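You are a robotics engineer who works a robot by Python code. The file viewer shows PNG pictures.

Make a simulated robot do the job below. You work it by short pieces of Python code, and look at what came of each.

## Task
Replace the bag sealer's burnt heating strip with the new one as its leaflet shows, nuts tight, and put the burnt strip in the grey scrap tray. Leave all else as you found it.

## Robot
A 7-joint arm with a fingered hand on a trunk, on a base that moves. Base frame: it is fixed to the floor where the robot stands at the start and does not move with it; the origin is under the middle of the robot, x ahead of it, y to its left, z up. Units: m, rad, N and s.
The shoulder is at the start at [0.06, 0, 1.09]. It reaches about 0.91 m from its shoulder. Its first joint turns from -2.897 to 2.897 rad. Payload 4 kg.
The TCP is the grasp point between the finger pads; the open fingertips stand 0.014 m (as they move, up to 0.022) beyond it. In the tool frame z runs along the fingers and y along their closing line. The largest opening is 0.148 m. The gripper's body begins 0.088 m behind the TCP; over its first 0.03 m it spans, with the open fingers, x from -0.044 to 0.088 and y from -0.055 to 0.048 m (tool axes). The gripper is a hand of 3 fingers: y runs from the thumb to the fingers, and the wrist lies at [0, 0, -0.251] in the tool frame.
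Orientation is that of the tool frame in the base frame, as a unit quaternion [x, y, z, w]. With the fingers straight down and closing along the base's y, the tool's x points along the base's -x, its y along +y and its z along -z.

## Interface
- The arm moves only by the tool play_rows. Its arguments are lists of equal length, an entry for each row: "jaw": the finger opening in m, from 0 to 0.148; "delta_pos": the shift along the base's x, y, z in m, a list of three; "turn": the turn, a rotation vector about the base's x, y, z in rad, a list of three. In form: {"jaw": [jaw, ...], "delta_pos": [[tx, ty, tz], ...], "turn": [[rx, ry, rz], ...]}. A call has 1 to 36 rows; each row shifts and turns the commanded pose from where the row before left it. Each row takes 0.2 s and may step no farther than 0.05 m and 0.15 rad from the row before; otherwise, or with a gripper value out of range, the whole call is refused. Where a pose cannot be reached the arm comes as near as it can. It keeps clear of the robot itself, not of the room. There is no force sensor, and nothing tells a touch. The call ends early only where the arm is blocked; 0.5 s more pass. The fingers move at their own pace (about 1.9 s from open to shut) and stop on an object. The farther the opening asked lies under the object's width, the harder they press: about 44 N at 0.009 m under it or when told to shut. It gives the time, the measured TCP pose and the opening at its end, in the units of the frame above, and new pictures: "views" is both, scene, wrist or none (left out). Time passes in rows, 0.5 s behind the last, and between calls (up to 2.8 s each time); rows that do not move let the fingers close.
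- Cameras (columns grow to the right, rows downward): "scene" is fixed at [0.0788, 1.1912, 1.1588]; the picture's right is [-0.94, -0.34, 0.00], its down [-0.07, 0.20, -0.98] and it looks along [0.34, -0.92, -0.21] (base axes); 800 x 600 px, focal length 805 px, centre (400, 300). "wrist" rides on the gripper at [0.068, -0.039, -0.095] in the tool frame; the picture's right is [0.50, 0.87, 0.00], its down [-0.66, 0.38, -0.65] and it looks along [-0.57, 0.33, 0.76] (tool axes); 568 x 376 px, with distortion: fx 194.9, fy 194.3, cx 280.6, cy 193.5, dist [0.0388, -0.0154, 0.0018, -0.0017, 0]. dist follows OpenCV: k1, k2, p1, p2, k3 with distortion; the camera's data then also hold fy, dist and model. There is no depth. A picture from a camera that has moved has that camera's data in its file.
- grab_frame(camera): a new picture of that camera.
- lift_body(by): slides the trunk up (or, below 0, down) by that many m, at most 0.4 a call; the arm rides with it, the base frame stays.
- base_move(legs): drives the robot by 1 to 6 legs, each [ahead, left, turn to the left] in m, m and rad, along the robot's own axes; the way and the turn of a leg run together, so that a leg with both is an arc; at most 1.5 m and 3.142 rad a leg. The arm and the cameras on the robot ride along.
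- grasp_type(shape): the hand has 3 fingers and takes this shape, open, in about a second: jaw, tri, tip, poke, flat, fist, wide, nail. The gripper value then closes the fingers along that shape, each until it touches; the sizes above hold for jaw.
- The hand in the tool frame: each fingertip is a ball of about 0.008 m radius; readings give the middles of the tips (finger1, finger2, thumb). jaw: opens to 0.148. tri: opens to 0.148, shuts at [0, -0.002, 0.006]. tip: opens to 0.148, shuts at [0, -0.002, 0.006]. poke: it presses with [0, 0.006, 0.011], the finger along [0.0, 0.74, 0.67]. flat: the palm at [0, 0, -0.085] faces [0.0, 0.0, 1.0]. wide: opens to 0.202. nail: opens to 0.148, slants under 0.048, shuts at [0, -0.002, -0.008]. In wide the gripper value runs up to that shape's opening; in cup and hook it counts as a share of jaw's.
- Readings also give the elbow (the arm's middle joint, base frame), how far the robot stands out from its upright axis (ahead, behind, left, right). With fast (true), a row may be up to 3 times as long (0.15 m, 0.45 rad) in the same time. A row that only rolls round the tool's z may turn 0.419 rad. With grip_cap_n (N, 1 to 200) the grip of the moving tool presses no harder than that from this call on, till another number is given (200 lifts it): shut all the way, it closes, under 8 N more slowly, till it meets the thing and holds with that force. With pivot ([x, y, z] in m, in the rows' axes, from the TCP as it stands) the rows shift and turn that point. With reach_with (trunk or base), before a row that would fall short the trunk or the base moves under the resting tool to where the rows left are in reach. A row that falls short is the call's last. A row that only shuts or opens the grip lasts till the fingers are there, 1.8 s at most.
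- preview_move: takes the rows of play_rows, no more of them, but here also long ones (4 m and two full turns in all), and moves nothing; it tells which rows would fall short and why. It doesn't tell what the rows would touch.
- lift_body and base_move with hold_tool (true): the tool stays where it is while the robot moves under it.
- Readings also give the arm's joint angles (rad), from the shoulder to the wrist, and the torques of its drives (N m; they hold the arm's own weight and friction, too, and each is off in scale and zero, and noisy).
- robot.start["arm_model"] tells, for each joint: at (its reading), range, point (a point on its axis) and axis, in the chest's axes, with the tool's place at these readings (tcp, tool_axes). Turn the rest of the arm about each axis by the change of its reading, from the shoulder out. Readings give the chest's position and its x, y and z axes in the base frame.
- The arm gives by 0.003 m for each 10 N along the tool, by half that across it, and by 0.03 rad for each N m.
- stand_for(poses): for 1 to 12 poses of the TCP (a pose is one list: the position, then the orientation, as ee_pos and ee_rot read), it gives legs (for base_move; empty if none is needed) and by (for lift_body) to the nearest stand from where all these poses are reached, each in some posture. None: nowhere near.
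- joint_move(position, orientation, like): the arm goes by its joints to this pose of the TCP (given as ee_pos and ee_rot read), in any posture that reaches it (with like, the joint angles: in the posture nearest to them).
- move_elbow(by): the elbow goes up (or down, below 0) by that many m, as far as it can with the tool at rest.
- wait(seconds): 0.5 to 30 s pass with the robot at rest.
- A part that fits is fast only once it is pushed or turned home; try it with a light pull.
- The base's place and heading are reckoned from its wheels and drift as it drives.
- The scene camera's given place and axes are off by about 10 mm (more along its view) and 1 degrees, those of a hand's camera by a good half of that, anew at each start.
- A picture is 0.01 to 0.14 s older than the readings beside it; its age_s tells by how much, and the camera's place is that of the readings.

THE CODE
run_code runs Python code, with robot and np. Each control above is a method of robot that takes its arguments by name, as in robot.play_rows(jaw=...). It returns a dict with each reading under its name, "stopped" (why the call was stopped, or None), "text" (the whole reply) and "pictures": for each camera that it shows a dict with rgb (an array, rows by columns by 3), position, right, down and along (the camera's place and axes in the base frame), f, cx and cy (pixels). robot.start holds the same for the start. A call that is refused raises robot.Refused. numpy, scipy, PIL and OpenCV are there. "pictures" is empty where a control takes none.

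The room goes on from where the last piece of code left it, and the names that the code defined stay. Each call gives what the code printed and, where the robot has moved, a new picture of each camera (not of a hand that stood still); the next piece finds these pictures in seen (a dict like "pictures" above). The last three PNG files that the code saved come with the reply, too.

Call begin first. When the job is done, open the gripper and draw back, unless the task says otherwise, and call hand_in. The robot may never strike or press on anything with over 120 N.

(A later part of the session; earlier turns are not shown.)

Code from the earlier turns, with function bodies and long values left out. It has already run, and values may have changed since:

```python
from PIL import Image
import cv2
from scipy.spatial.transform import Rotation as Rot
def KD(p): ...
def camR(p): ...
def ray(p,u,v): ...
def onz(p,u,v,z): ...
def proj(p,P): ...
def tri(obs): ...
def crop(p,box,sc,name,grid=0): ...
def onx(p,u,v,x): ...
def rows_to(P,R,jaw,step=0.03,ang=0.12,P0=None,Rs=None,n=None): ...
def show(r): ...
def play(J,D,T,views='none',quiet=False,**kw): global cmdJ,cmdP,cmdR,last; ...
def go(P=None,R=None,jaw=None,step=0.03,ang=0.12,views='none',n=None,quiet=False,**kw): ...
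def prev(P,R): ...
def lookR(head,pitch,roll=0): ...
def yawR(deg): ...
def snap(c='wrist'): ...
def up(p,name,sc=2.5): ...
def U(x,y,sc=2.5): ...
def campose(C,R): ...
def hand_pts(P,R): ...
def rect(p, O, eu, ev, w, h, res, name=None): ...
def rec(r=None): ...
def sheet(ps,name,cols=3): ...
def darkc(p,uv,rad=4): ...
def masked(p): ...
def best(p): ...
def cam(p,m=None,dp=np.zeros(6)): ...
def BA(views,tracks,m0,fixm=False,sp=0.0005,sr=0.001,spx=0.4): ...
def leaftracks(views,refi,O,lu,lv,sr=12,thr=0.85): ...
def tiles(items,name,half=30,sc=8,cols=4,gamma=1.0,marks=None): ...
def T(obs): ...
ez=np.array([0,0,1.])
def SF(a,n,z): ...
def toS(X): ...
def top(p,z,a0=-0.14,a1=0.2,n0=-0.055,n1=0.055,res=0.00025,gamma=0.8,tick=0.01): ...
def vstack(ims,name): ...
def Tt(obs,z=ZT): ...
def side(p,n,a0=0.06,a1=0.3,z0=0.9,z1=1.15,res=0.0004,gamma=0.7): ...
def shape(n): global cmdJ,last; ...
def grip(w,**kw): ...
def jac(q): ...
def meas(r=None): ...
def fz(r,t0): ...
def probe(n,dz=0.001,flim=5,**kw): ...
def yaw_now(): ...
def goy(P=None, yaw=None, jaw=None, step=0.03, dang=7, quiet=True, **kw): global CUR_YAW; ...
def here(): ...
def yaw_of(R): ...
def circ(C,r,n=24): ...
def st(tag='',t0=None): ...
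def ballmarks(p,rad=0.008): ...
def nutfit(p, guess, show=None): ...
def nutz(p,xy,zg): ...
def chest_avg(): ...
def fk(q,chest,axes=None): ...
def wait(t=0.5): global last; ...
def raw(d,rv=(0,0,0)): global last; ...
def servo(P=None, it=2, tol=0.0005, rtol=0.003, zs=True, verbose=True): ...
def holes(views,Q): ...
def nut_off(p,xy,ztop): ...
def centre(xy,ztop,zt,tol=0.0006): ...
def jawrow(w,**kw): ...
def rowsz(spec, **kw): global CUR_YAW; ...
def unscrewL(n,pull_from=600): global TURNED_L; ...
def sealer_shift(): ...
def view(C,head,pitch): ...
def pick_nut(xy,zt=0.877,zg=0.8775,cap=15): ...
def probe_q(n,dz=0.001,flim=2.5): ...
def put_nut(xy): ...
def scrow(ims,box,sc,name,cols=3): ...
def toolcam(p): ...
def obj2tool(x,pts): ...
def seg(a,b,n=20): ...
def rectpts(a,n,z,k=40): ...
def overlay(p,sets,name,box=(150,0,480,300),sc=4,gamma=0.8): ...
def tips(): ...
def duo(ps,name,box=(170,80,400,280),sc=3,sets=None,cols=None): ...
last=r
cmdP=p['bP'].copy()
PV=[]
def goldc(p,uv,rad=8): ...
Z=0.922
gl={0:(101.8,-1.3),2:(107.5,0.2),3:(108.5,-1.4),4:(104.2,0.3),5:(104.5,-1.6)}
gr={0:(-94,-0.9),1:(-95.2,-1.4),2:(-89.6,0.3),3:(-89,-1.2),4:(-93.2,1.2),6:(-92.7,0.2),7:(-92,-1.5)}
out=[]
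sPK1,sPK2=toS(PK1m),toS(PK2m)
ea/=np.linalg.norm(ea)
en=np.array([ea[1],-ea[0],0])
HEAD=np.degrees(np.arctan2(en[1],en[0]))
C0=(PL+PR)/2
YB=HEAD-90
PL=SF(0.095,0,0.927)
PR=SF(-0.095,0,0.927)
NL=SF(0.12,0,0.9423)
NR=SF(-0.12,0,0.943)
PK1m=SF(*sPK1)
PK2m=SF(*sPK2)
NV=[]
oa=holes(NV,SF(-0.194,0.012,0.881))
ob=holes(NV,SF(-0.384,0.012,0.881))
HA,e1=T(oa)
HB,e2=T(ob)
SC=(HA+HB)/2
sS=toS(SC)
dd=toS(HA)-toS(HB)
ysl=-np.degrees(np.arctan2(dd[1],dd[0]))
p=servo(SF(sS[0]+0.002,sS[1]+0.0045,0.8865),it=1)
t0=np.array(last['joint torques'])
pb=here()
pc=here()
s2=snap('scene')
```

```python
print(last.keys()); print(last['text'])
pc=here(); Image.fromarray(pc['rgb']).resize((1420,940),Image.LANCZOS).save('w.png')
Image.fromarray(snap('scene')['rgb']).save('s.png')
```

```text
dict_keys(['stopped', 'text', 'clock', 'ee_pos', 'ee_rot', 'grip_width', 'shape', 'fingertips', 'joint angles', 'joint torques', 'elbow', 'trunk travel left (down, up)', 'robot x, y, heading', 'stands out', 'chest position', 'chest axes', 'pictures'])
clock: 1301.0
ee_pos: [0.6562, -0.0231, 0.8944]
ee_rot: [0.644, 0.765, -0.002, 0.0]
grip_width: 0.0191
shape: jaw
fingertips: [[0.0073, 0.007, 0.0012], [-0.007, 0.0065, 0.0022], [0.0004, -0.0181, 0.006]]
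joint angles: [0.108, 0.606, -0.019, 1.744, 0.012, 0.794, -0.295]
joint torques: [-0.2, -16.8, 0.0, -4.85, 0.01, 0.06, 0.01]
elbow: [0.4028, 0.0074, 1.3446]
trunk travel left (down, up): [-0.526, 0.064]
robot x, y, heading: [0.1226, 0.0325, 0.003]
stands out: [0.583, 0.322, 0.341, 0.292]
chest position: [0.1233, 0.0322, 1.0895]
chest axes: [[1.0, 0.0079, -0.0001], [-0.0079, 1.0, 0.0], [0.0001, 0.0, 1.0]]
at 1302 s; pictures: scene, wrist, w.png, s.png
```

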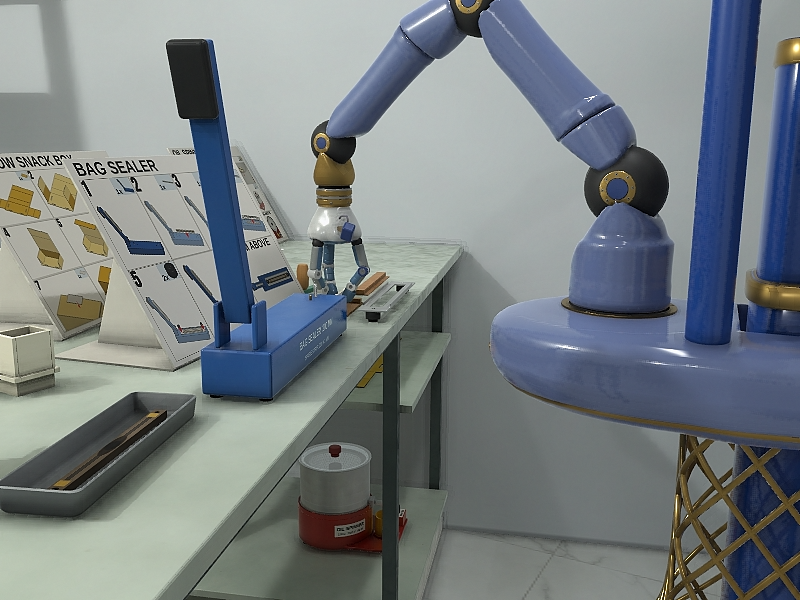

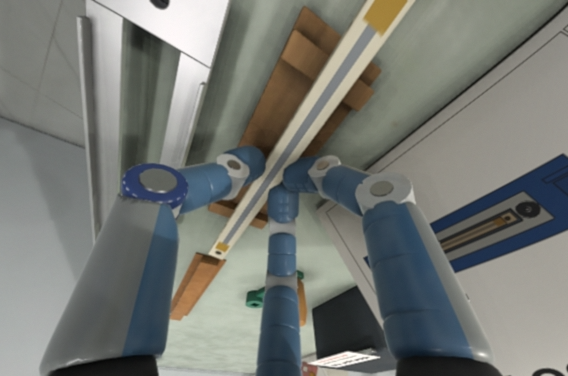

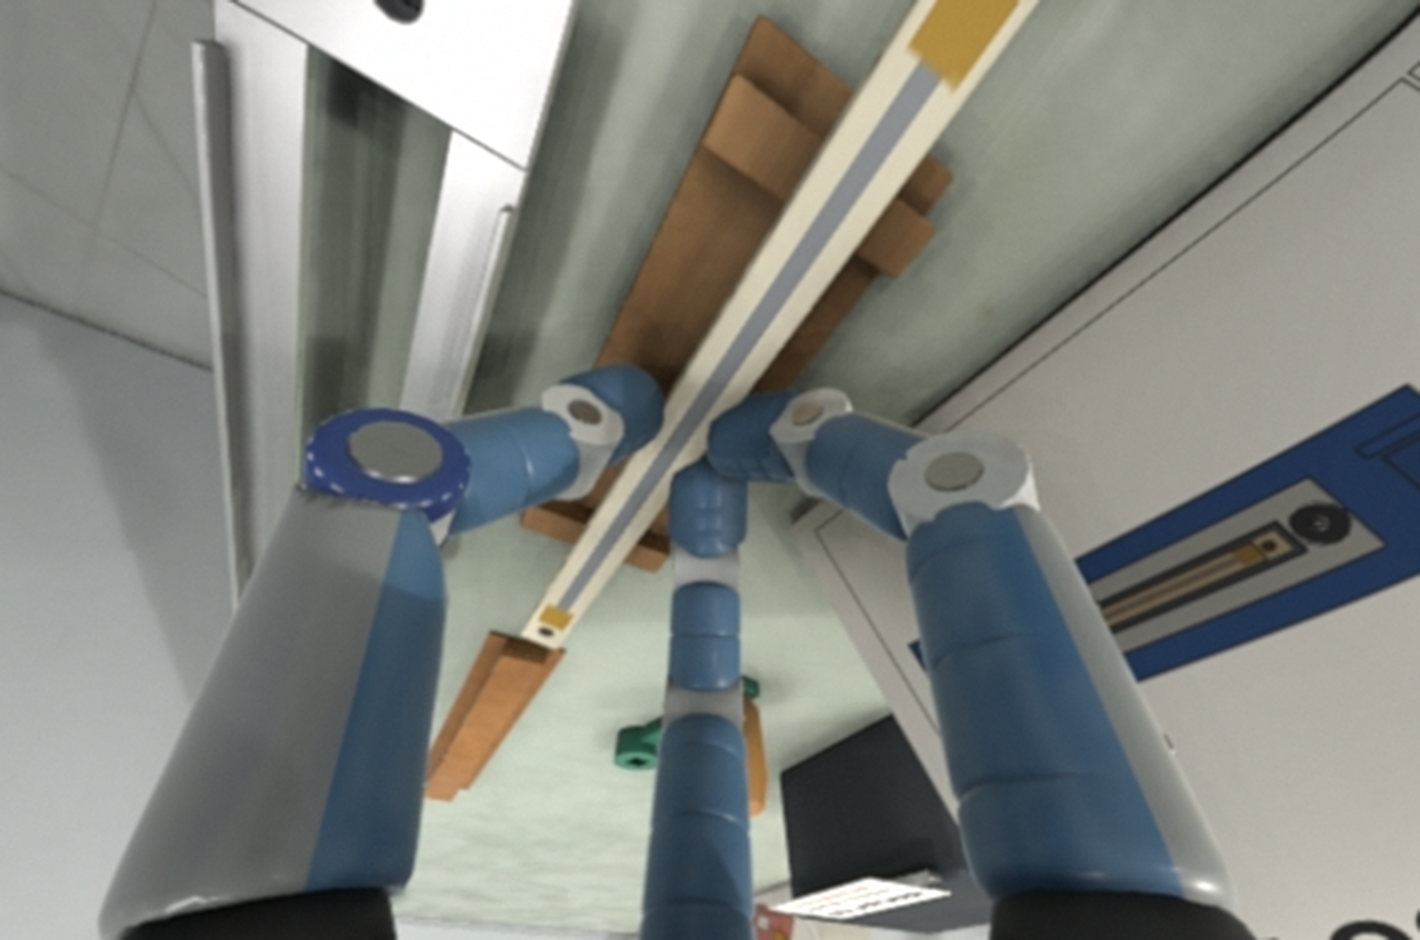

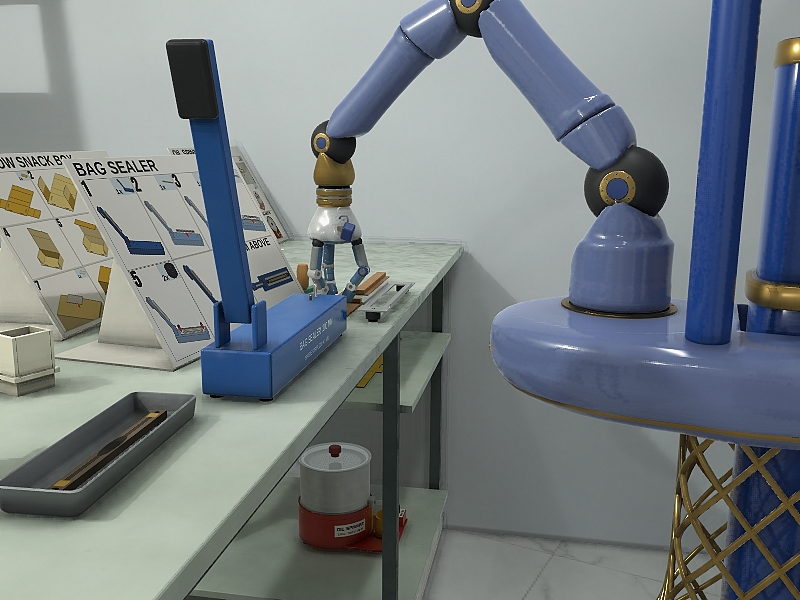

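```python
print(toS(p['bP'])*1e3, toS(pc['bP'])*1e3, yaw_of(p['bR']))
a=overlay(p,[],None,box=(190,0,440,280),sc=4); b=overlay(pc,[],None,box=(190,0,440,280),sc=4)
S=Image.new('RGB',(a.width*2,a.height)); S.paste(a,(0,0)); S.paste(b,(a.width,0)); S.save('a.png')
im=top(p,0.8825,-0.41,-0.17,-0.02,0.05,res=0.00015); im.save('b.png')
```

```text
[-284.7301   14.4024  886.5975] [-283.4525   14.9342  894.1017] -80.2222535672282
at 1302 s; pictures: a.png, b.png
```

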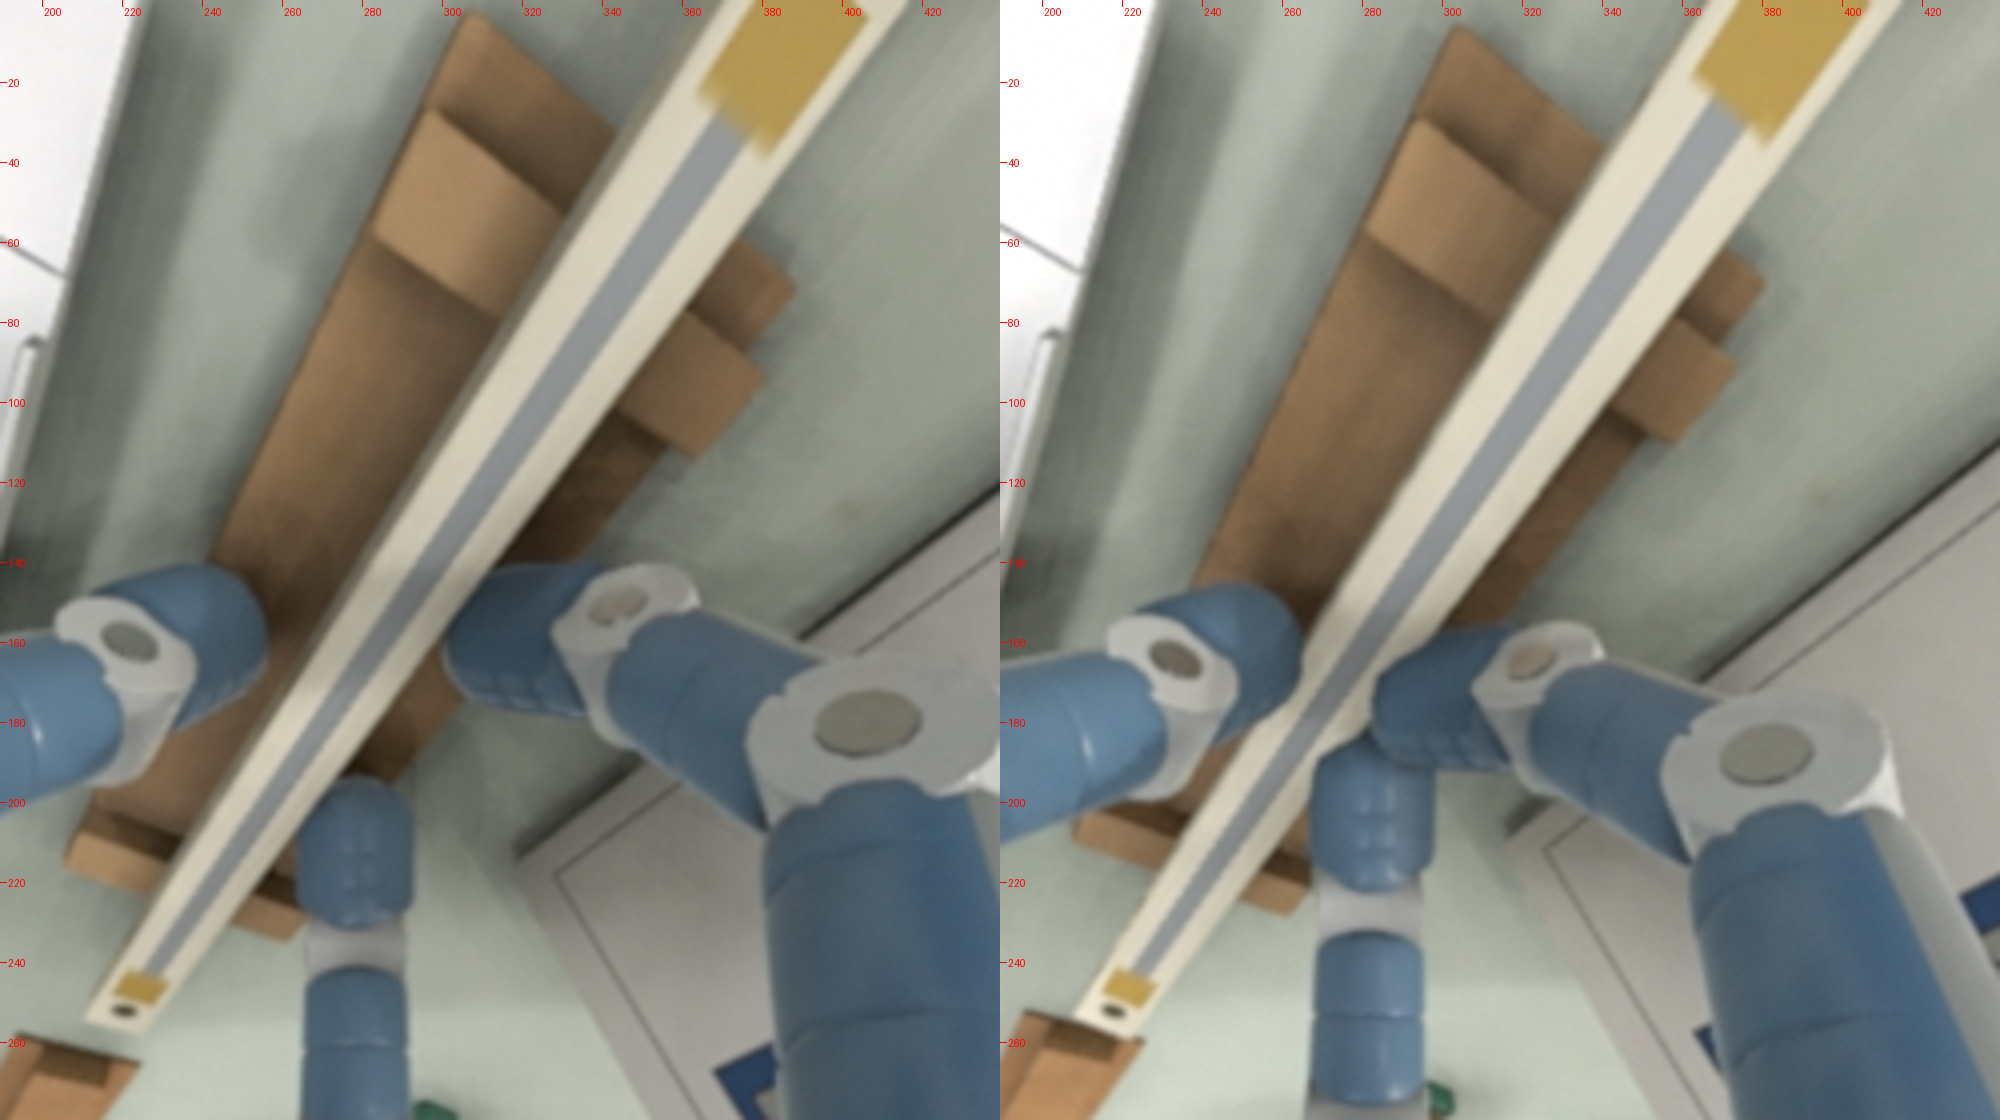

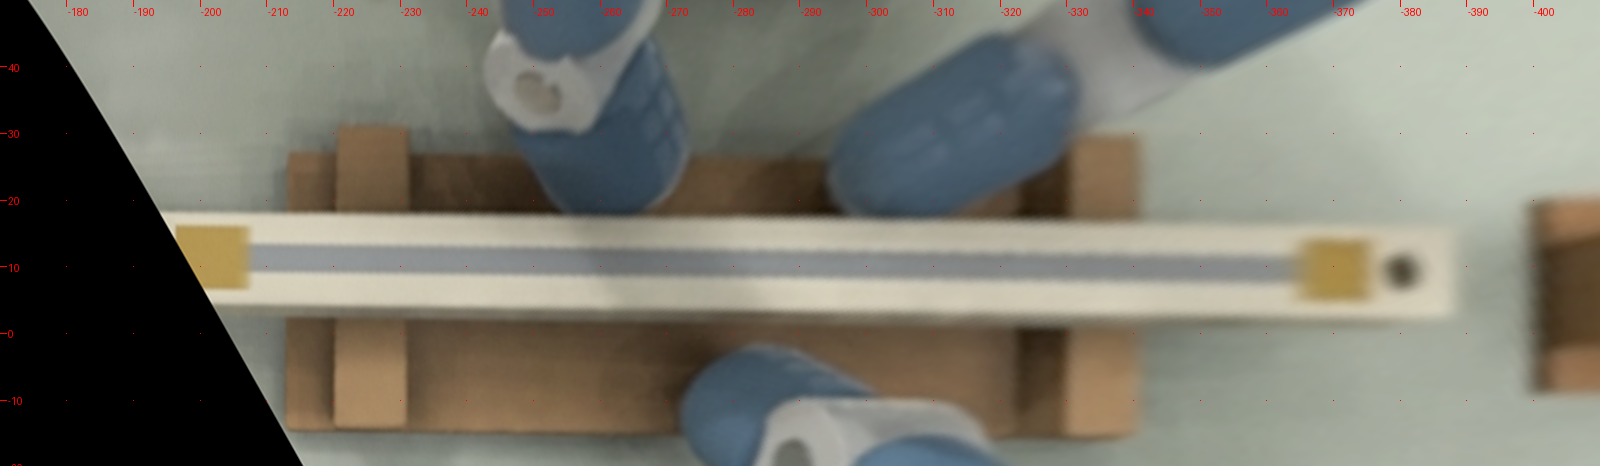

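```python
from scipy.optimize import least_squares
from scipy.ndimage import map_coordinates
def edge_pts(p,c,P3,T3,chan,sign,rng=3.0):
    # P3 points on an edge, T3 outward direction (3d); returns measured px and normals
    img=cv2.GaussianBlur(chan.astype('f4'),(0,0),0.6); out=[]
    for X,(t,nrm) in zip(P3,T3):
        uv=proj(c,[X,X+t*0.001,X+nrm*0.001]); d=uv[1]-uv[0]; d/=np.linalg.norm(d); nn=np.array([-d[1],d[0]])
        if nn@(uv[2]-uv[0])<0: nn=-nn
        if not(4<uv[0][0]<563 and 3<uv[0][1]<372): out.append(None); continue
        s=np.arange(-rng,rng+.01,0.125); prof=np.mean([map_coordinates(img,[(uv[0]+k*d)[1]+s*nn[1],(uv[0]+k*d)[0]+s*nn[0]],order=3,mode='nearest') for k in (-1,0,1)],0)
        g=np.gradient(prof,s)*sign; j=g.argmax()
        if j in (0,len(s)-1) or g[j]<4: out.append(None); continue
        out.append((uv[0]+s[j]*nn,nn,g[j]))
    return out
def strip_model():
    M=[]  # (pt, tangent, normal, chan, sign, tag)
    xs=np.r_[np.arange(-76,-38,4),np.arange(24,78,3)]/1000
    for x in xs:
        for sg in (1,-1):
            M.append(((x,sg*0.002,0),(1,0,0),(0,sg,0),'R',1,'wire'))
    for x in np.r_[np.arange(-100,-45,4),np.arange(24,92,3)]/1000:
        for sg in (1,-1):
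            M.append(((x,sg*0.007,0),(1,0,0),(0,sg,0),'R',-1,'edge%d'%sg))
    for y in (-0.0037,-0.003,0.003,0.0037):
        M.append(((0.0795,y,0),(0,1,0),(-1,0,0),'B',1,'padL'))
    for y in (-0.003,0,0.003):
        M.append(((-0.0795,y,0),(0,1,0),(1,0,0),'B',1,'padR'))
        M.append(((-0.0905,y,0),(0,1,0),(-1,0,0),'B',1,'padR2'))
    return M
def fit_strip(p,x0,it=3,fixroll=None,verbose=True):
    c=toolcam(p); rgb=p['rgb'].astype('f4'); ch={'R':rgb[...,0],'B':rgb[...,2]}; M=strip_model(); x=np.array(x0,float)
    for k in range(it):
        obs=[]
        Rm=Rot.from_rotvec(x[3:])
        for (X,t,n,cn,sg,tag) in M:
            if tag=='wire': rng=1.8 if X[0]<0 else 2.8
            else: rng=2.5
            o=edge_pts(p,c,[obj2tool(x,[X])[0]],[(Rm.apply(t),Rm.apply(n))],ch[cn],sg,rng)[0]
            if o: obs.append((X,o[0],o[1],tag))
        hr=darkc(p,proj(c,obj2tool(x,[(-0.095,0,0)]))[0],4)
        Xs=np.array([o[0] for o in obs]); U=np.array([o[1] for o in obs]); N=np.array([o[2] for o in obs])
        def res(y):
            r=((proj(c,obj2tool(y,Xs))-U)*N).sum(1); h=(proj(c,obj2tool(y,[(-0.095,0,0)]))[0]-hr)*2
            return np.r_[r,h,[] if fixroll is None else [(y[3]-fixroll)*300]]
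        s=least_squares(res,x,loss='soft_l1',f_scale=0.3,x_scale=[.001]*3+[.01]*3); x=s.x
    r=res(x); tags=np.array([o[3] for o in obs])
    if verbose: print('x mm',np.round(x[:3]*1e3,2),'deg',np.round(np.degrees(x[3:]),2),'n',len(obs),'rms %.2f'%r.std(),{t:(round(float(r[:len(obs)][tags==t].mean()),2),round(float(r[:len(obs)][tags==t].std()),2)) for t in set(tags)},'hole',np.round(r[len(obs):len(obs)+2]/2,2))
    return x
# initial from the world pose on the rest
Xc=SF(-0.2862,0.0102,0.8822); xt=p['bR'].inv().apply(Xc-p['bP']); print(xt, p['bR'].inv().apply(ea))
x_p=fit_strip(p,[*xt,0,0,np.radians(0.8)])
x_c=fit_strip(pc,[xt[0],xt[1]-0.001,0.003,-0.19,0,np.radians(0.8)])
for rl in (0,-5,-10,-15): fit_strip(pc,x_c,fixroll=np.radians(rl))
def strip_pts(x): return obj2tool(x,np.vstack([rectpts(0.103,0.007,0),seg((-0.103,-0.007,-0.007),(0.103,-0.007,-0.007),40),circ((-0.095,0,0),0.003,10),circ((0.095,0,0),0.003,10)]))
a=overlay(p,[(toolcam(p),strip_pts(x_p),'red')],None,box=(190,0,440,280),sc=4); b=overlay(pc,[(toolcam(pc),strip_pts(x_c),'red')],None,box=(190,0,440,280),sc=4)
S=Image.new('RGB',(a.width*2,a.height)); S.paste(a,(0,0)); S.paste(b,(a.width,0)); S.save('a.png')
```

```text
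[-0.0015 -0.0042  0.0044] [ 0.9999 -0.0142 -0.0018]
x mm [-2.12 -3.73  4.86] deg [ 1.48  0.31 -0.22] n 138 rms 0.21 {np.str_('padR'): (0.07, 0.13), np.str_('edge1'): (0.1, 0.12), np.str_('edge-1'): (-0.04, 0.07), np.str_('padL'): (-0.01, 0.14), np.str_('padR2'): (0.33, 0.14), np.str_('wire'): (-0.24, 0.19)} hole [ 0.02 -0.12]
x mm [-1.7  -5.69  3.36] deg [-4.23  0.59  0.1 ] n 137 rms 0.22 {np.str_('padR'): (0.14, 0.16), np.str_('edge1'): (0.07, 0.15), np.str_('edge-1'): (0.02, 0.18), np.str_('padL'): (-0.03, 0.24), np.str_('padR2'): (0.29, 0.2), np.str_('wire'): (-0.25, 0.1)} hole [-0.05 -0.11]
x mm [-2.04 -6.02  2.24] deg [-0.01  1.38 -0.16] n 137 rms 0.22 {np.str_('padR'): (-0.1, 0.41), np.str_('edge1'): (-0.01, 0.18), np.str_('edge-1'): (-0.02, 0.21), np.str_('padL'): (-0.05, 0.21), np.str_('padR2'): (0.39, 0.35), np.str_('wire'): (-0.27, 0.07)} hole [-0.04 -0.1 ]
x mm [-1.65 -5.63  3.54] deg [-5.    0.45  0.14] n 137 rms 0.22 {np.str_('padR'): (0.17, 0.12), np.str_('edge1'): (0.1, 0.16), np.str_('edge-1'): (0.03, 0.18), np.str_('padL'): (-0.05, 0.28), np.str_('padR2'): (0.29, 0.21), np.str_('wire'): (-0.24, 0.12)} hole [-0.05 -0.09]
x mm [-1.39 -5.39  4.37] deg [-9.99 -0.17  0.29] n 137 rms 0.26 {np.str_('padR'): (0.32, 0.16), np.str_('edge1'): (0.17, 0.17), np.str_('edge-1'): (0.05, 0.19), np.str_('padL'): (-0.03, 0.39), np.str_('padR2'): (0.27, 0.2), np.str_('wire'): (-0.25, 0.15)} hole [-0.07 -0.08]
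x mm [-1.24 -5.27  4.82] deg [-14.99  -0.53   0.33] n 137 rms 0.30 {np.str_('padR'): (0.45, 0.36), np.str_('edge1'): (0.22, 0.2), np.str_('edge-1'): (0.03, 0.2), np.str_('padL'): (0.02, 0.54), np.str_('padR2'): (0.25, 0.35), np.str_('wire'): (-0.24, 0.21)} hole [-0.08 -0.07]
at 1302 s; pictures: a.png
```

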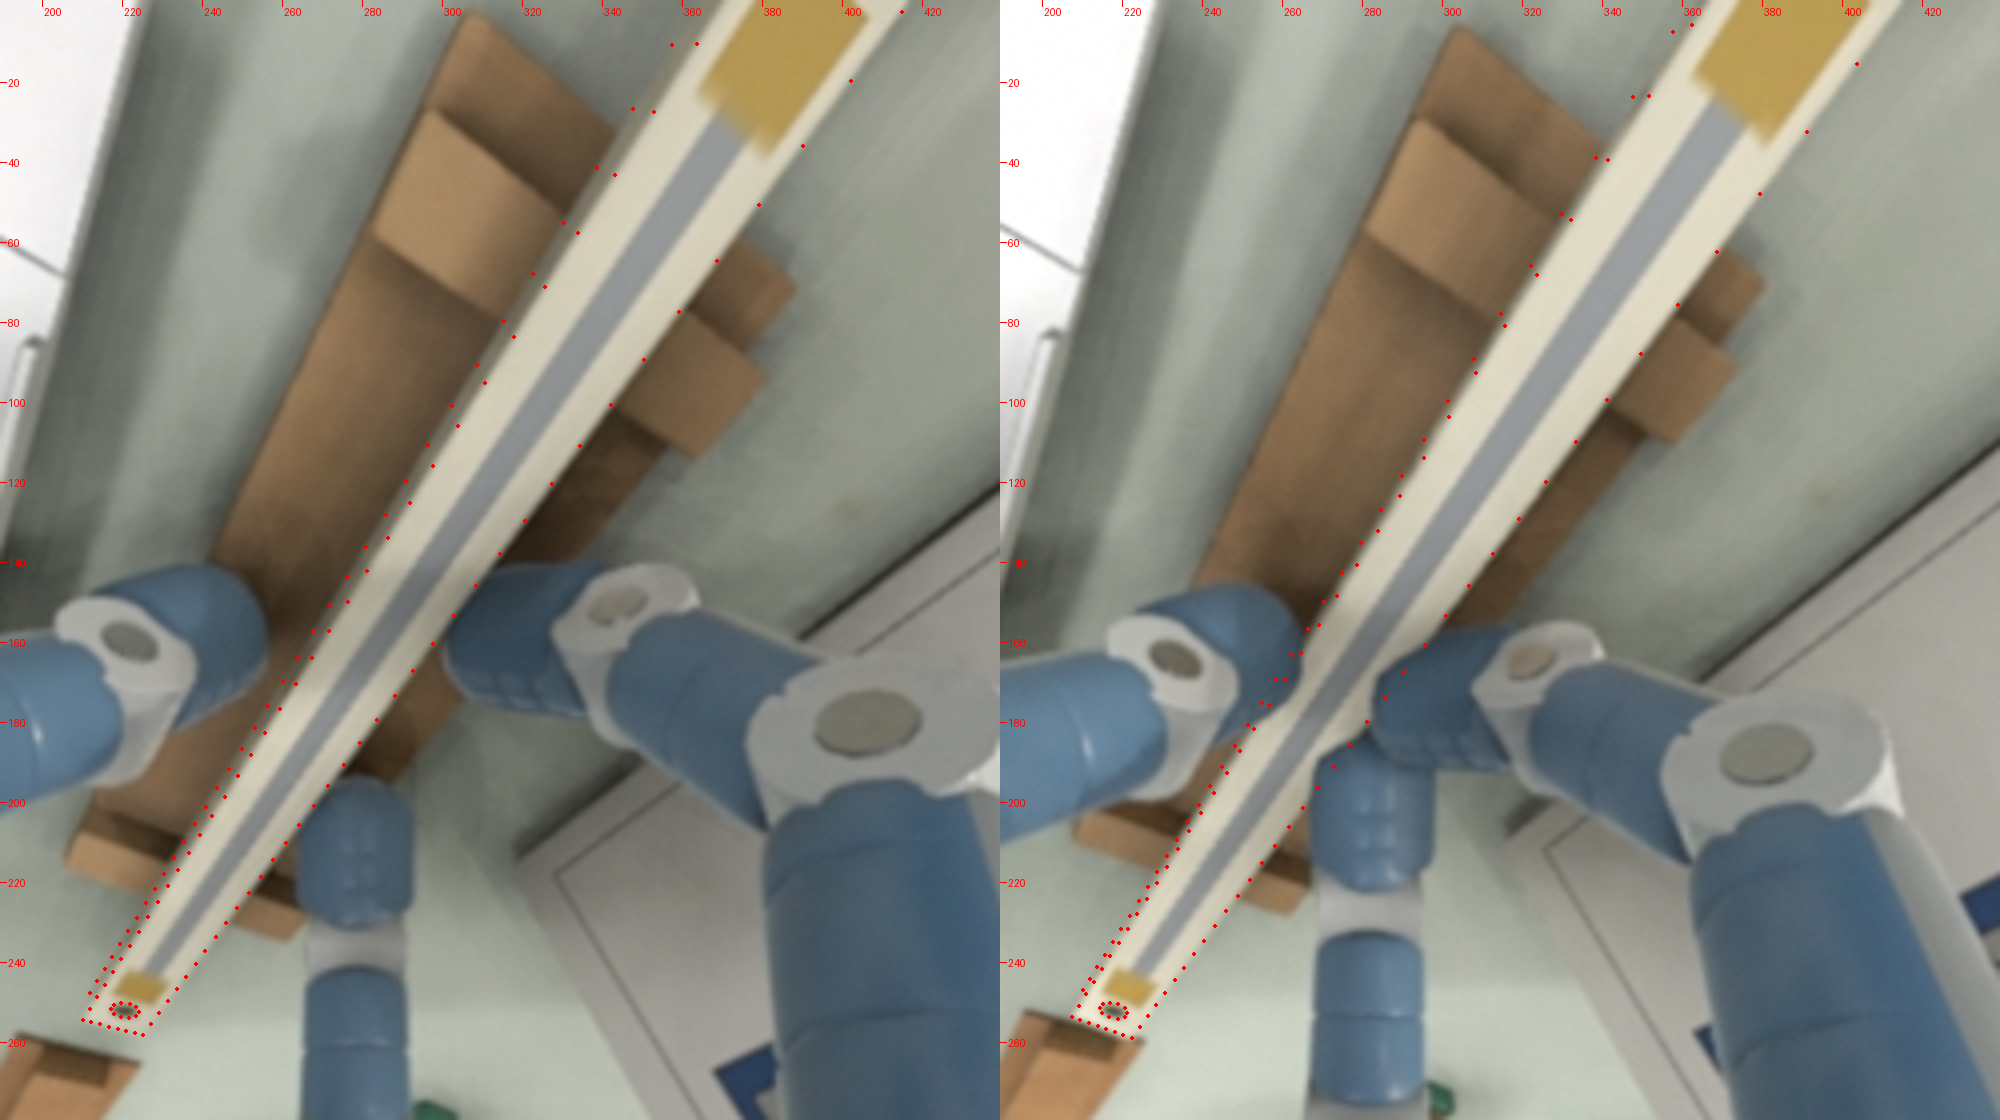

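```python
goy([cmdP[0],cmdP[1],0.92],step=0.008); goy([cmdP[0],cmdP[1],0.975],step=0.015)
goy(SF(0.005,-0.012,0.975),step=0.025); q1=servo(it=1)
x_c=fit_strip(q1,x_c,fixroll=np.radians(-7))
goy(SF(0.005,-0.012,0.958),step=0.008); q2=servo(it=1)
def pins(p): return [(cam(p),np.array([PL,PR]),'red'),(cam(p),np.array([[*NL[:2],0.94],[*NR[:2],0.94]]),'lime')]
duo([q1,q2],'a.png',box=(190,0,460,280),sc=4,sets=pins); print(tips(), toS(PL),toS(PR))
```

```text
servo res mm [ 0.2 -0.3 -0.3] rot [-0.0042  0.0031  0.0044]
x mm [-1.55 -5.61  3.55] deg [-7.    0.45  0.21] n 137 rms 0.29 {np.str_('padR'): (0.09, 0.06), np.str_('edge1'): (0.0, 0.17), np.str_('edge-1'): (-0.22, 0.44), np.str_('padL'): (-0.08, 0.38), np.str_('padR2'): (0.33, 0.21), np.str_('wire'): (-0.23, 0.14)} hole [-0.28 -0.13]
servo res mm [ 0.4 -0.1  0.9] rot [-0.002  -0.0066  0.0041]
[[7.3, 7.0, 1.2], [-7.0, 6.5, 2.2], [0.4, -18.1, 6.0]] [ 0.095 -0.     0.927] [-0.095  0.     0.927]
at 1311 s; pictures: scene, wrist
```

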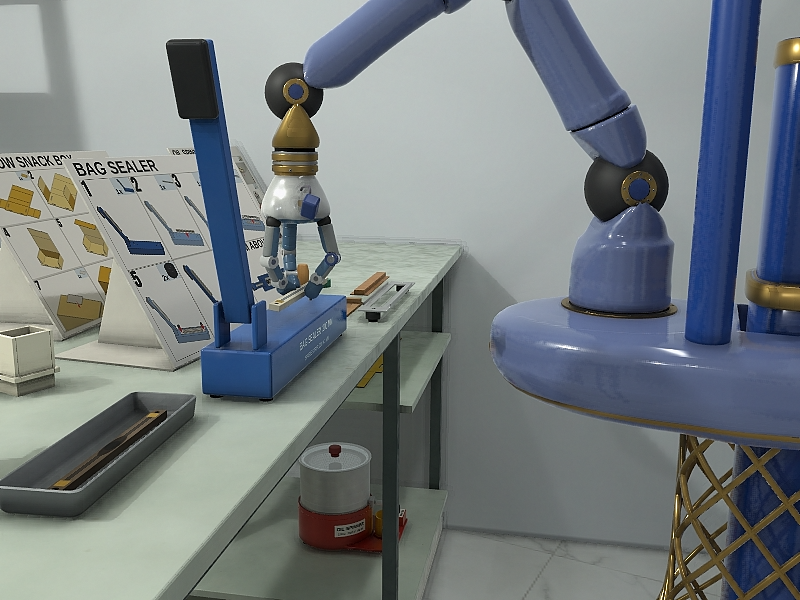

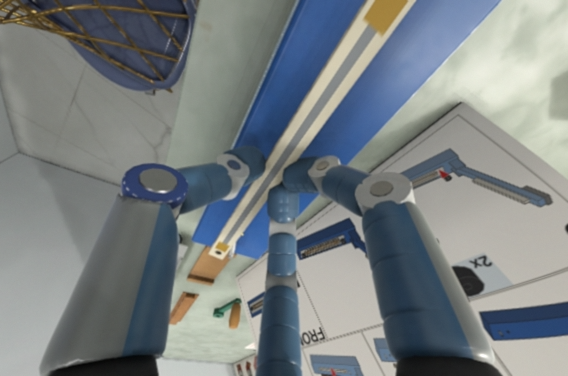

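```python
goy(SF(0.012,-0.024,0.956),step=0.008); q3=servo(it=1)
goy(SF(0.012,0.012,0.956),step=0.01); q4=servo(it=1)
duo([q3,q4],'a2.png',box=(190,0,460,280),sc=4,sets=pins)
```

```text
servo res mm [0.3 1.2 0.5] rot [ 0.0065 -0.0028 -0.005 ]
servo res mm [1.6 1.  0.5] rot [0.0025 0.0048 0.0036]
at 1316 s; pictures: scene, wrist
```

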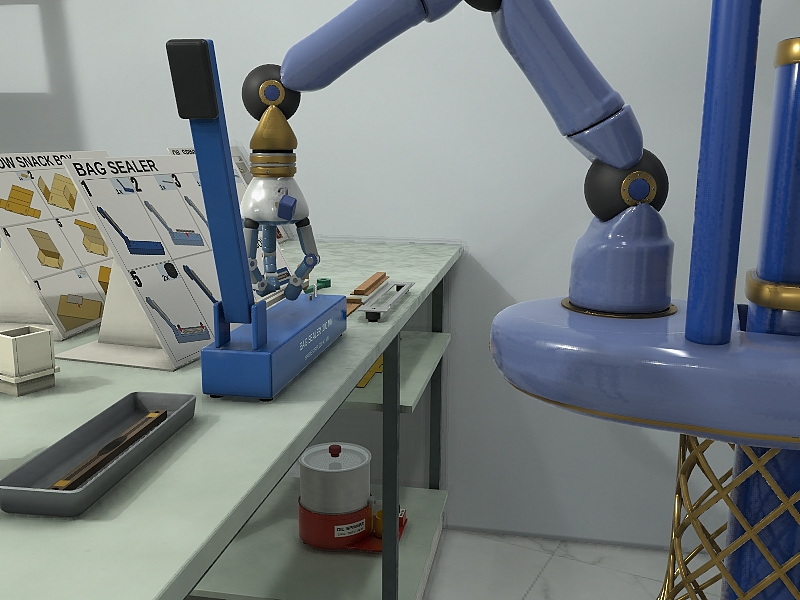

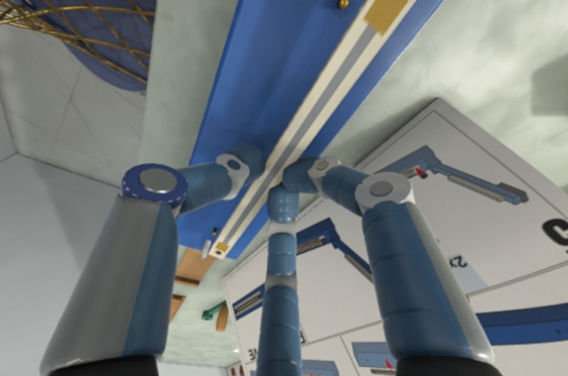

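```python
def zoomat(items,name,r=22,sc=10,cols=4):
    # items: (p, centre uv, sets)
    ims=[]
    for p,uv,sets in items:
        u,v=int(round(uv[0])),int(round(uv[1])); ims.append(overlay(p,sets,None,box=(u-r,v-r,u+r,v+r),sc=sc))
    w,h=ims[0].size; cols=min(cols,len(ims)); S=Image.new('RGB',(w*cols,h*((len(ims)+cols-1)//cols)))
    for i,im in enumerate(ims): S.paste(im,((i%cols)*w,(i//cols)*h))
    S.save(name)
def pinpts(X,r=0.002,z0=0.920,z1=0.927): return np.vstack([circ([X[0],X[1],z0],r,10),[[X[0],X[1],z1]]])
def pinsets(p): return [(cam(p),np.vstack([pinpts(PL),pinpts(PR)]),'red'),(cam(p),np.vstack([pinpts(NL,0.003,z1=0.94),pinpts(NR,0.003,z1=0.94)]),'lime')]
zoomat([(q,proj(cam(q),X)[0],pinsets(q)) for X in (PL,PR) for q in (q1,q2,q3,q4)],'a.png')
```

```text
at 1316 s; pictures: a.png
```

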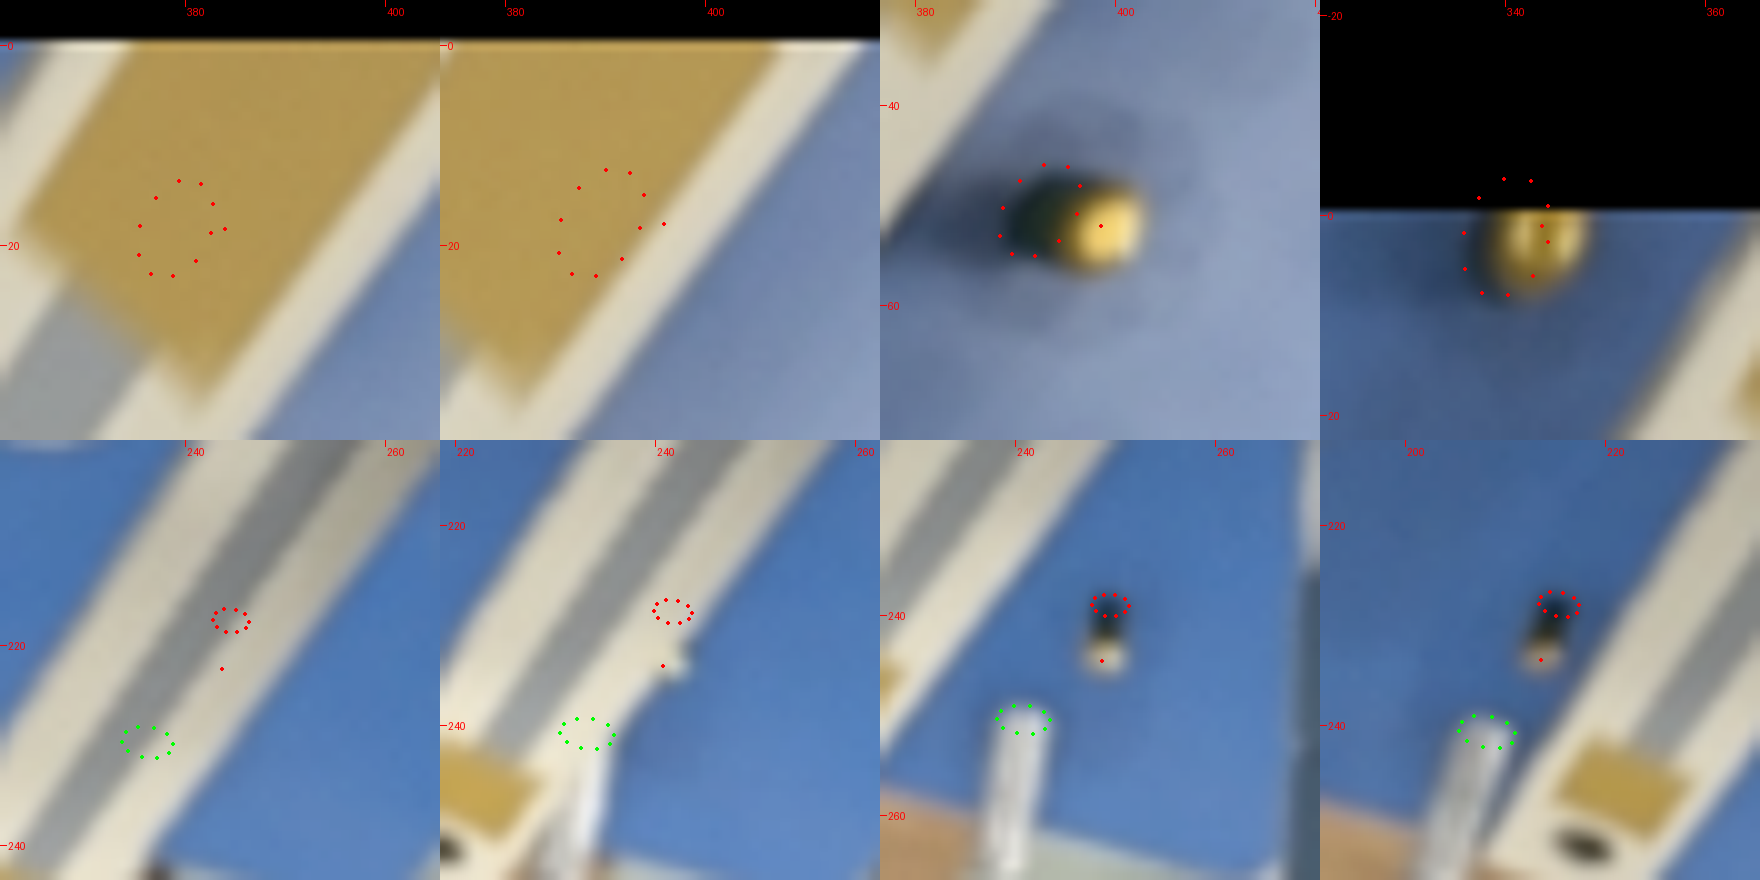

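```python
Rw=Rot.from_matrix(np.array([ea,en,-ez]).T)
def hand_for(x,Xw):
    R=Rw*Rot.from_rotvec(x[3:]).inv(); return Xw-R.apply(x[:3]),R
def obj_world(p,x,pts): return p['bP']+p['bR'].apply(obj2tool(x,pts))
xs=[fit_strip(q,x_c,fixroll=np.radians(-6.5)) for q in (q2,q3,q4)]; x_c=np.mean(xs,0)
P,R=hand_for(x_c,SF(0,0,0.950)); go(P,R,step=0.006,ang=0.03,quiet=True); servo(it=1)
P,R=hand_for(x_c,SF(0,0,0.939)); go(P,R,step=0.004,ang=0.03,quiet=True); q=servo(it=3)
x_n=fit_strip(q,x_c,fixroll=np.radians(-6.5))
print(np.round(toS(obj_world(q,x_n,[(0.095,0,-0.007),(-0.095,0,-0.007)]))*1e3,2))
s=snap('scene'); crop(s,(235,250,355,345),10,'b.png')
zoomat([(q,proj(cam(q),PR)[0],pinsets(q))],'a.png',r=35,sc=12)
```

```text
x mm [-1.7  -5.67  3.44] deg [-6.5   0.57  0.2 ] n 136 rms 0.36 {np.str_('padR'): (0.02, 0.06), np.str_('edge1'): (-0.1, 0.47), np.str_('edge-1'): (-0.25, 0.44), np.str_('padL'): (-0.05, 0.24), np.str_('padR2'): (0.35, 0.26), np.str_('wire'): (-0.23, 0.12)} hole [-0.3  -0.14]
x mm [-1.74 -5.69  3.42] deg [-6.51  0.61  0.2 ] n 137 rms 0.28 {np.str_('padR'): (-0.05, 0.12), np.str_('edge1'): (-0.03, 0.17), np.str_('edge-1'): (-0.29, 0.43), np.str_('padL'): (-0.04, 0.16), np.str_('padR2'): (0.3, 0.26), np.str_('wire'): (-0.24, 0.12)} hole [-0.32 -0.16]
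x mm [-1.59 -5.68  3.41] deg [-6.5   0.54  0.23] n 137 rms 0.24 {np.str_('padR'): (0.08, 0.06), np.str_('edge1'): (-0.0, 0.13), np.str_('edge-1'): (-0.18, 0.34), np.str_('padL'): (-0.07, 0.32), np.str_('padR2'): (0.38, 0.2), np.str_('wire'): (-0.23, 0.11)} hole [-0.33 -0.13]
servo res mm [-0.4 -1.   0.6] rot [0.0041 0.0038 0.0015]
servo res mm [-0.3 -0.6  0.5] rot [-0.0005 -0.0027  0.0016]
x mm [-1.71 -5.81  3.09] deg [-6.51  0.81  0.16] n 137 rms 0.27 {np.str_('padR'): (0.02, 0.1), np.str_('edge1'): (-0.02, 0.15), np.str_('edge-1'): (-0.27, 0.39), np.str_('padL'): (0.01, 0.34), np.str_('padR2'): (0.36, 0.2), np.str_('wire'): (-0.22, 0.14)} hole [-0.24 -0.13]
[[ 94.46  -0.67 933.11]
 [-95.54  -0.26 932.5 ]]
at 1323 s; pictures: scene, wrist, b.png, a.png
```

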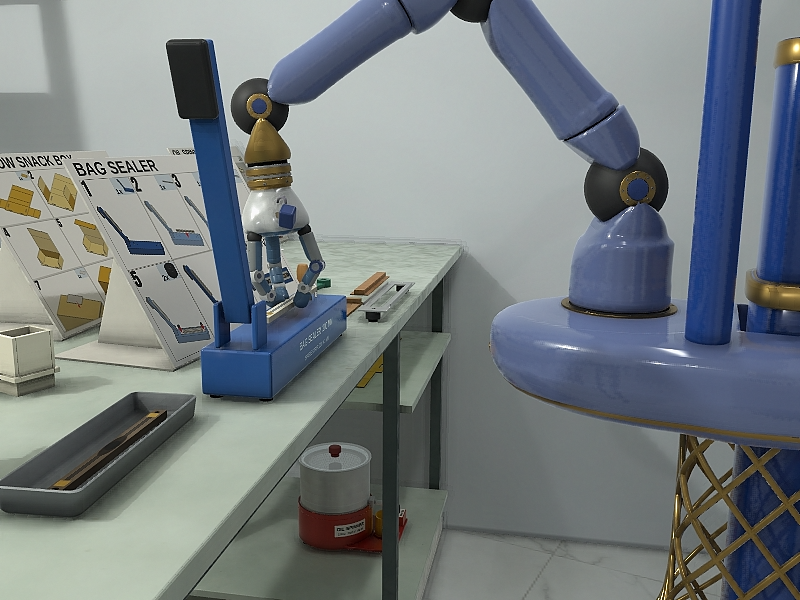

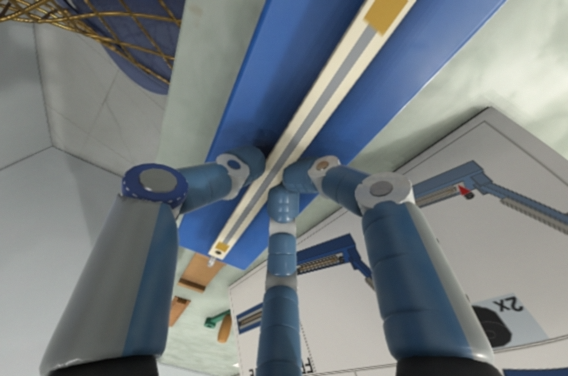

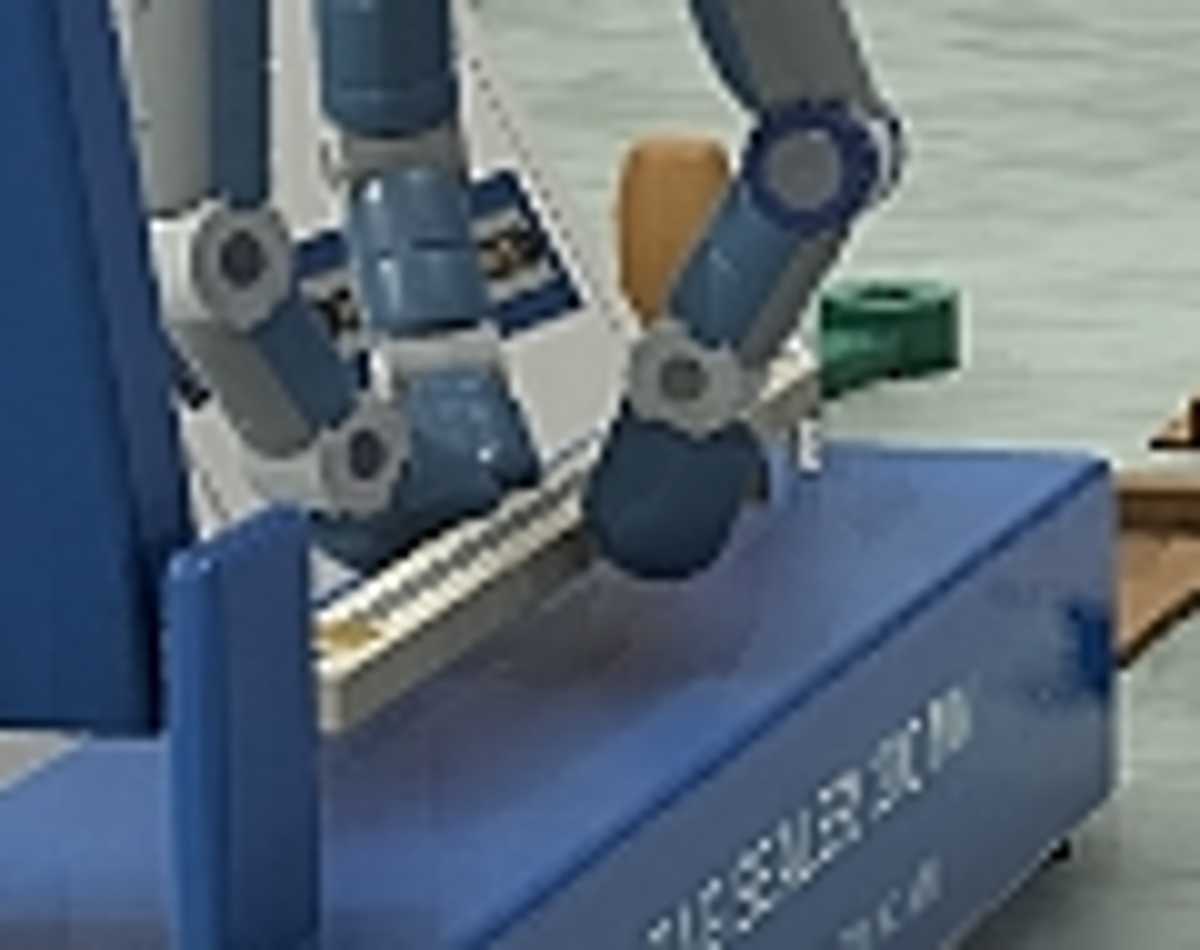

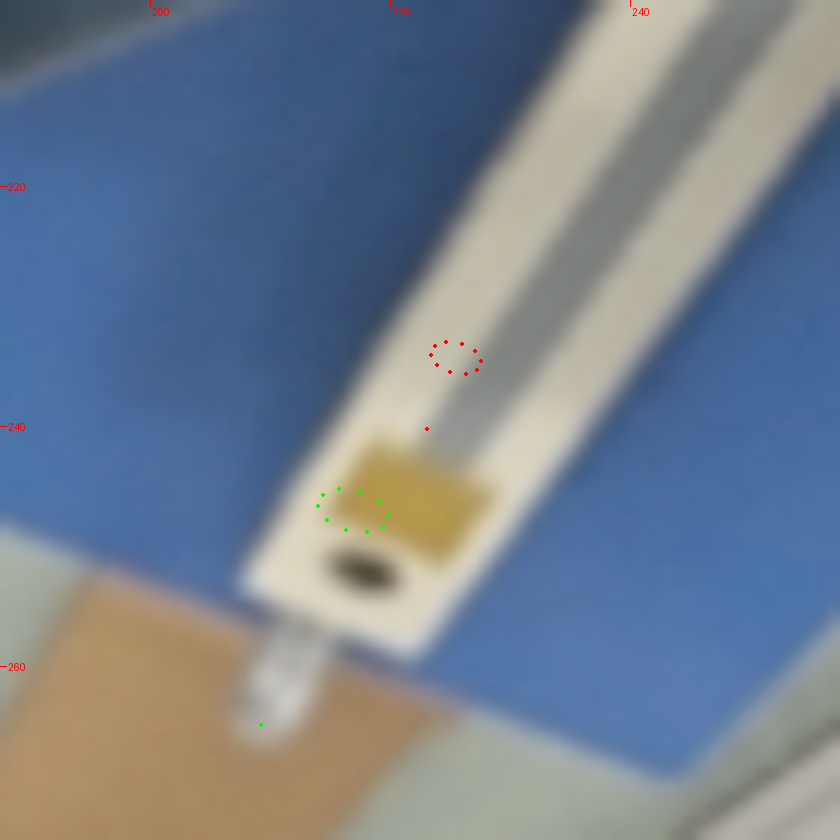

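```python
def rep(q,xg,t0=None):
    x=fit_strip(q,xg,fixroll=np.radians(-6.5),verbose=False,it=2)
    W=toS(obj_world(q,x,[(0.095,0,-0.007),(-0.095,0,-0.007)]))*1e3
    print('tcpz %.1f'%(q['bP'][2]*1e3),'x',np.round(x[:3]*1e3,1),np.round(np.degrees(x[4:]),2),'holes',np.round(W,1).tolist(),'' if t0 is None else 'Fz %.1f'%fz(last,t0),tips())
    return x,W
go(cmdP-ez*0.003,quiet=True); raw(ea*0.0004+en*0.0004); q=here(); t0=np.array(last['joint torques']); x,W=rep(q,x_n)
for i in range(7):
    e=-(W.mean(0)[:2])/1000
    go(cmdP-ez*0.001,quiet=True) 
    if np.linalg.norm(e)>0.0004 and W[:,2].min()>926: raw(0.6*(ea*e[0]+en*e[1]))
    q=here(); x,W=rep(q,x_n,t0)
    if fz(last,t0)>3 or abs(x[4]-x_n[4])>0.02: break
s=snap('scene'); crop(s,(235,250,355,345),10,'b.png')
zoomat([(q,proj(cam(q),PR)[0],pinsets(q))],'a.png',r=35,sc=12)
```

```text
tcpz 939.4 x [-1.7 -5.8  3.1] [0.78 0.16] holes [[95.9, 0.5, 930.3], [-94.1, 0.9, 929.7]]  [[7.3, 7.0, 1.2], [-7.0, 6.5, 2.2], [0.4, -18.1, 6.0]]
tcpz 938.0 x [-1.7 -5.8  3.1] [1.03 0.34] holes [[95.4, 0.8, 929.3], [-94.6, 0.7, 927.9]] Fz 0.2 [[7.3, 7.0, 1.2], [-7.0, 6.5, 2.2], [0.4, -18.1, 6.0]]
tcpz 936.7 x [-1.8 -5.8  3.1] [1.05 0.4 ] holes [[95.4, -0.3, 927.9], [-94.6, -0.8, 926.5]] Fz 0.9 [[7.3, 7.0, 1.2], [-7.0, 6.5, 2.2], [0.4, -18.1, 6.0]]
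tcpz 936.4 x [-1.8 -5.8  3.2] [0.85 0.37] holes [[95.1, -0.2, 927.3], [-94.9, -0.6, 926.6]] Fz 0.0 [[7.3, 7.0, 1.2], [-7.0, 6.5, 2.2], [0.4, -18.1, 6.0]]
tcpz 934.6 x [-1.7 -5.8  3.2] [0.78 0.37] holes [[95.0, 0.1, 925.5], [-95.0, -0.1, 924.8]] Fz 0.2 [[7.3, 7.0, 1.2], [-7.0, 6.5, 2.2], [0.4, -18.1, 6.0]]
tcpz 932.9 x [-1.6 -5.8  3.2] [0.67 0.31] holes [[95.0, 1.0, 923.6], [-95.0, 0.9, 923.3]] Fz -0.1 [[7.3, 7.0, 1.2], [-7.0, 6.5, 2.2], [0.4, -18.1, 6.0]]
tcpz 932.6 x [-1.6 -5.8  3.2] [0.73 0.29] holes [[95.5, 0.6, 923.3], [-94.5, 0.6, 922.9]] Fz -0.4 [[7.3, 7.0, 1.2], [-7.0, 6.5, 2.2], [0.4, -18.1, 6.0]]
tcpz 932.1 x [-1.6 -5.8  3.2] [0.65 0.32] holes [[95.6, 0.5, 922.6], [-94.4, 0.4, 922.5]] Fz 0.5 [[7.3, 7.0, 1.2], [-7.0, 6.5, 2.2], [0.4, -18.1, 6.0]]
at 1333 s; pictures: scene, wrist, b.png, a.png
```

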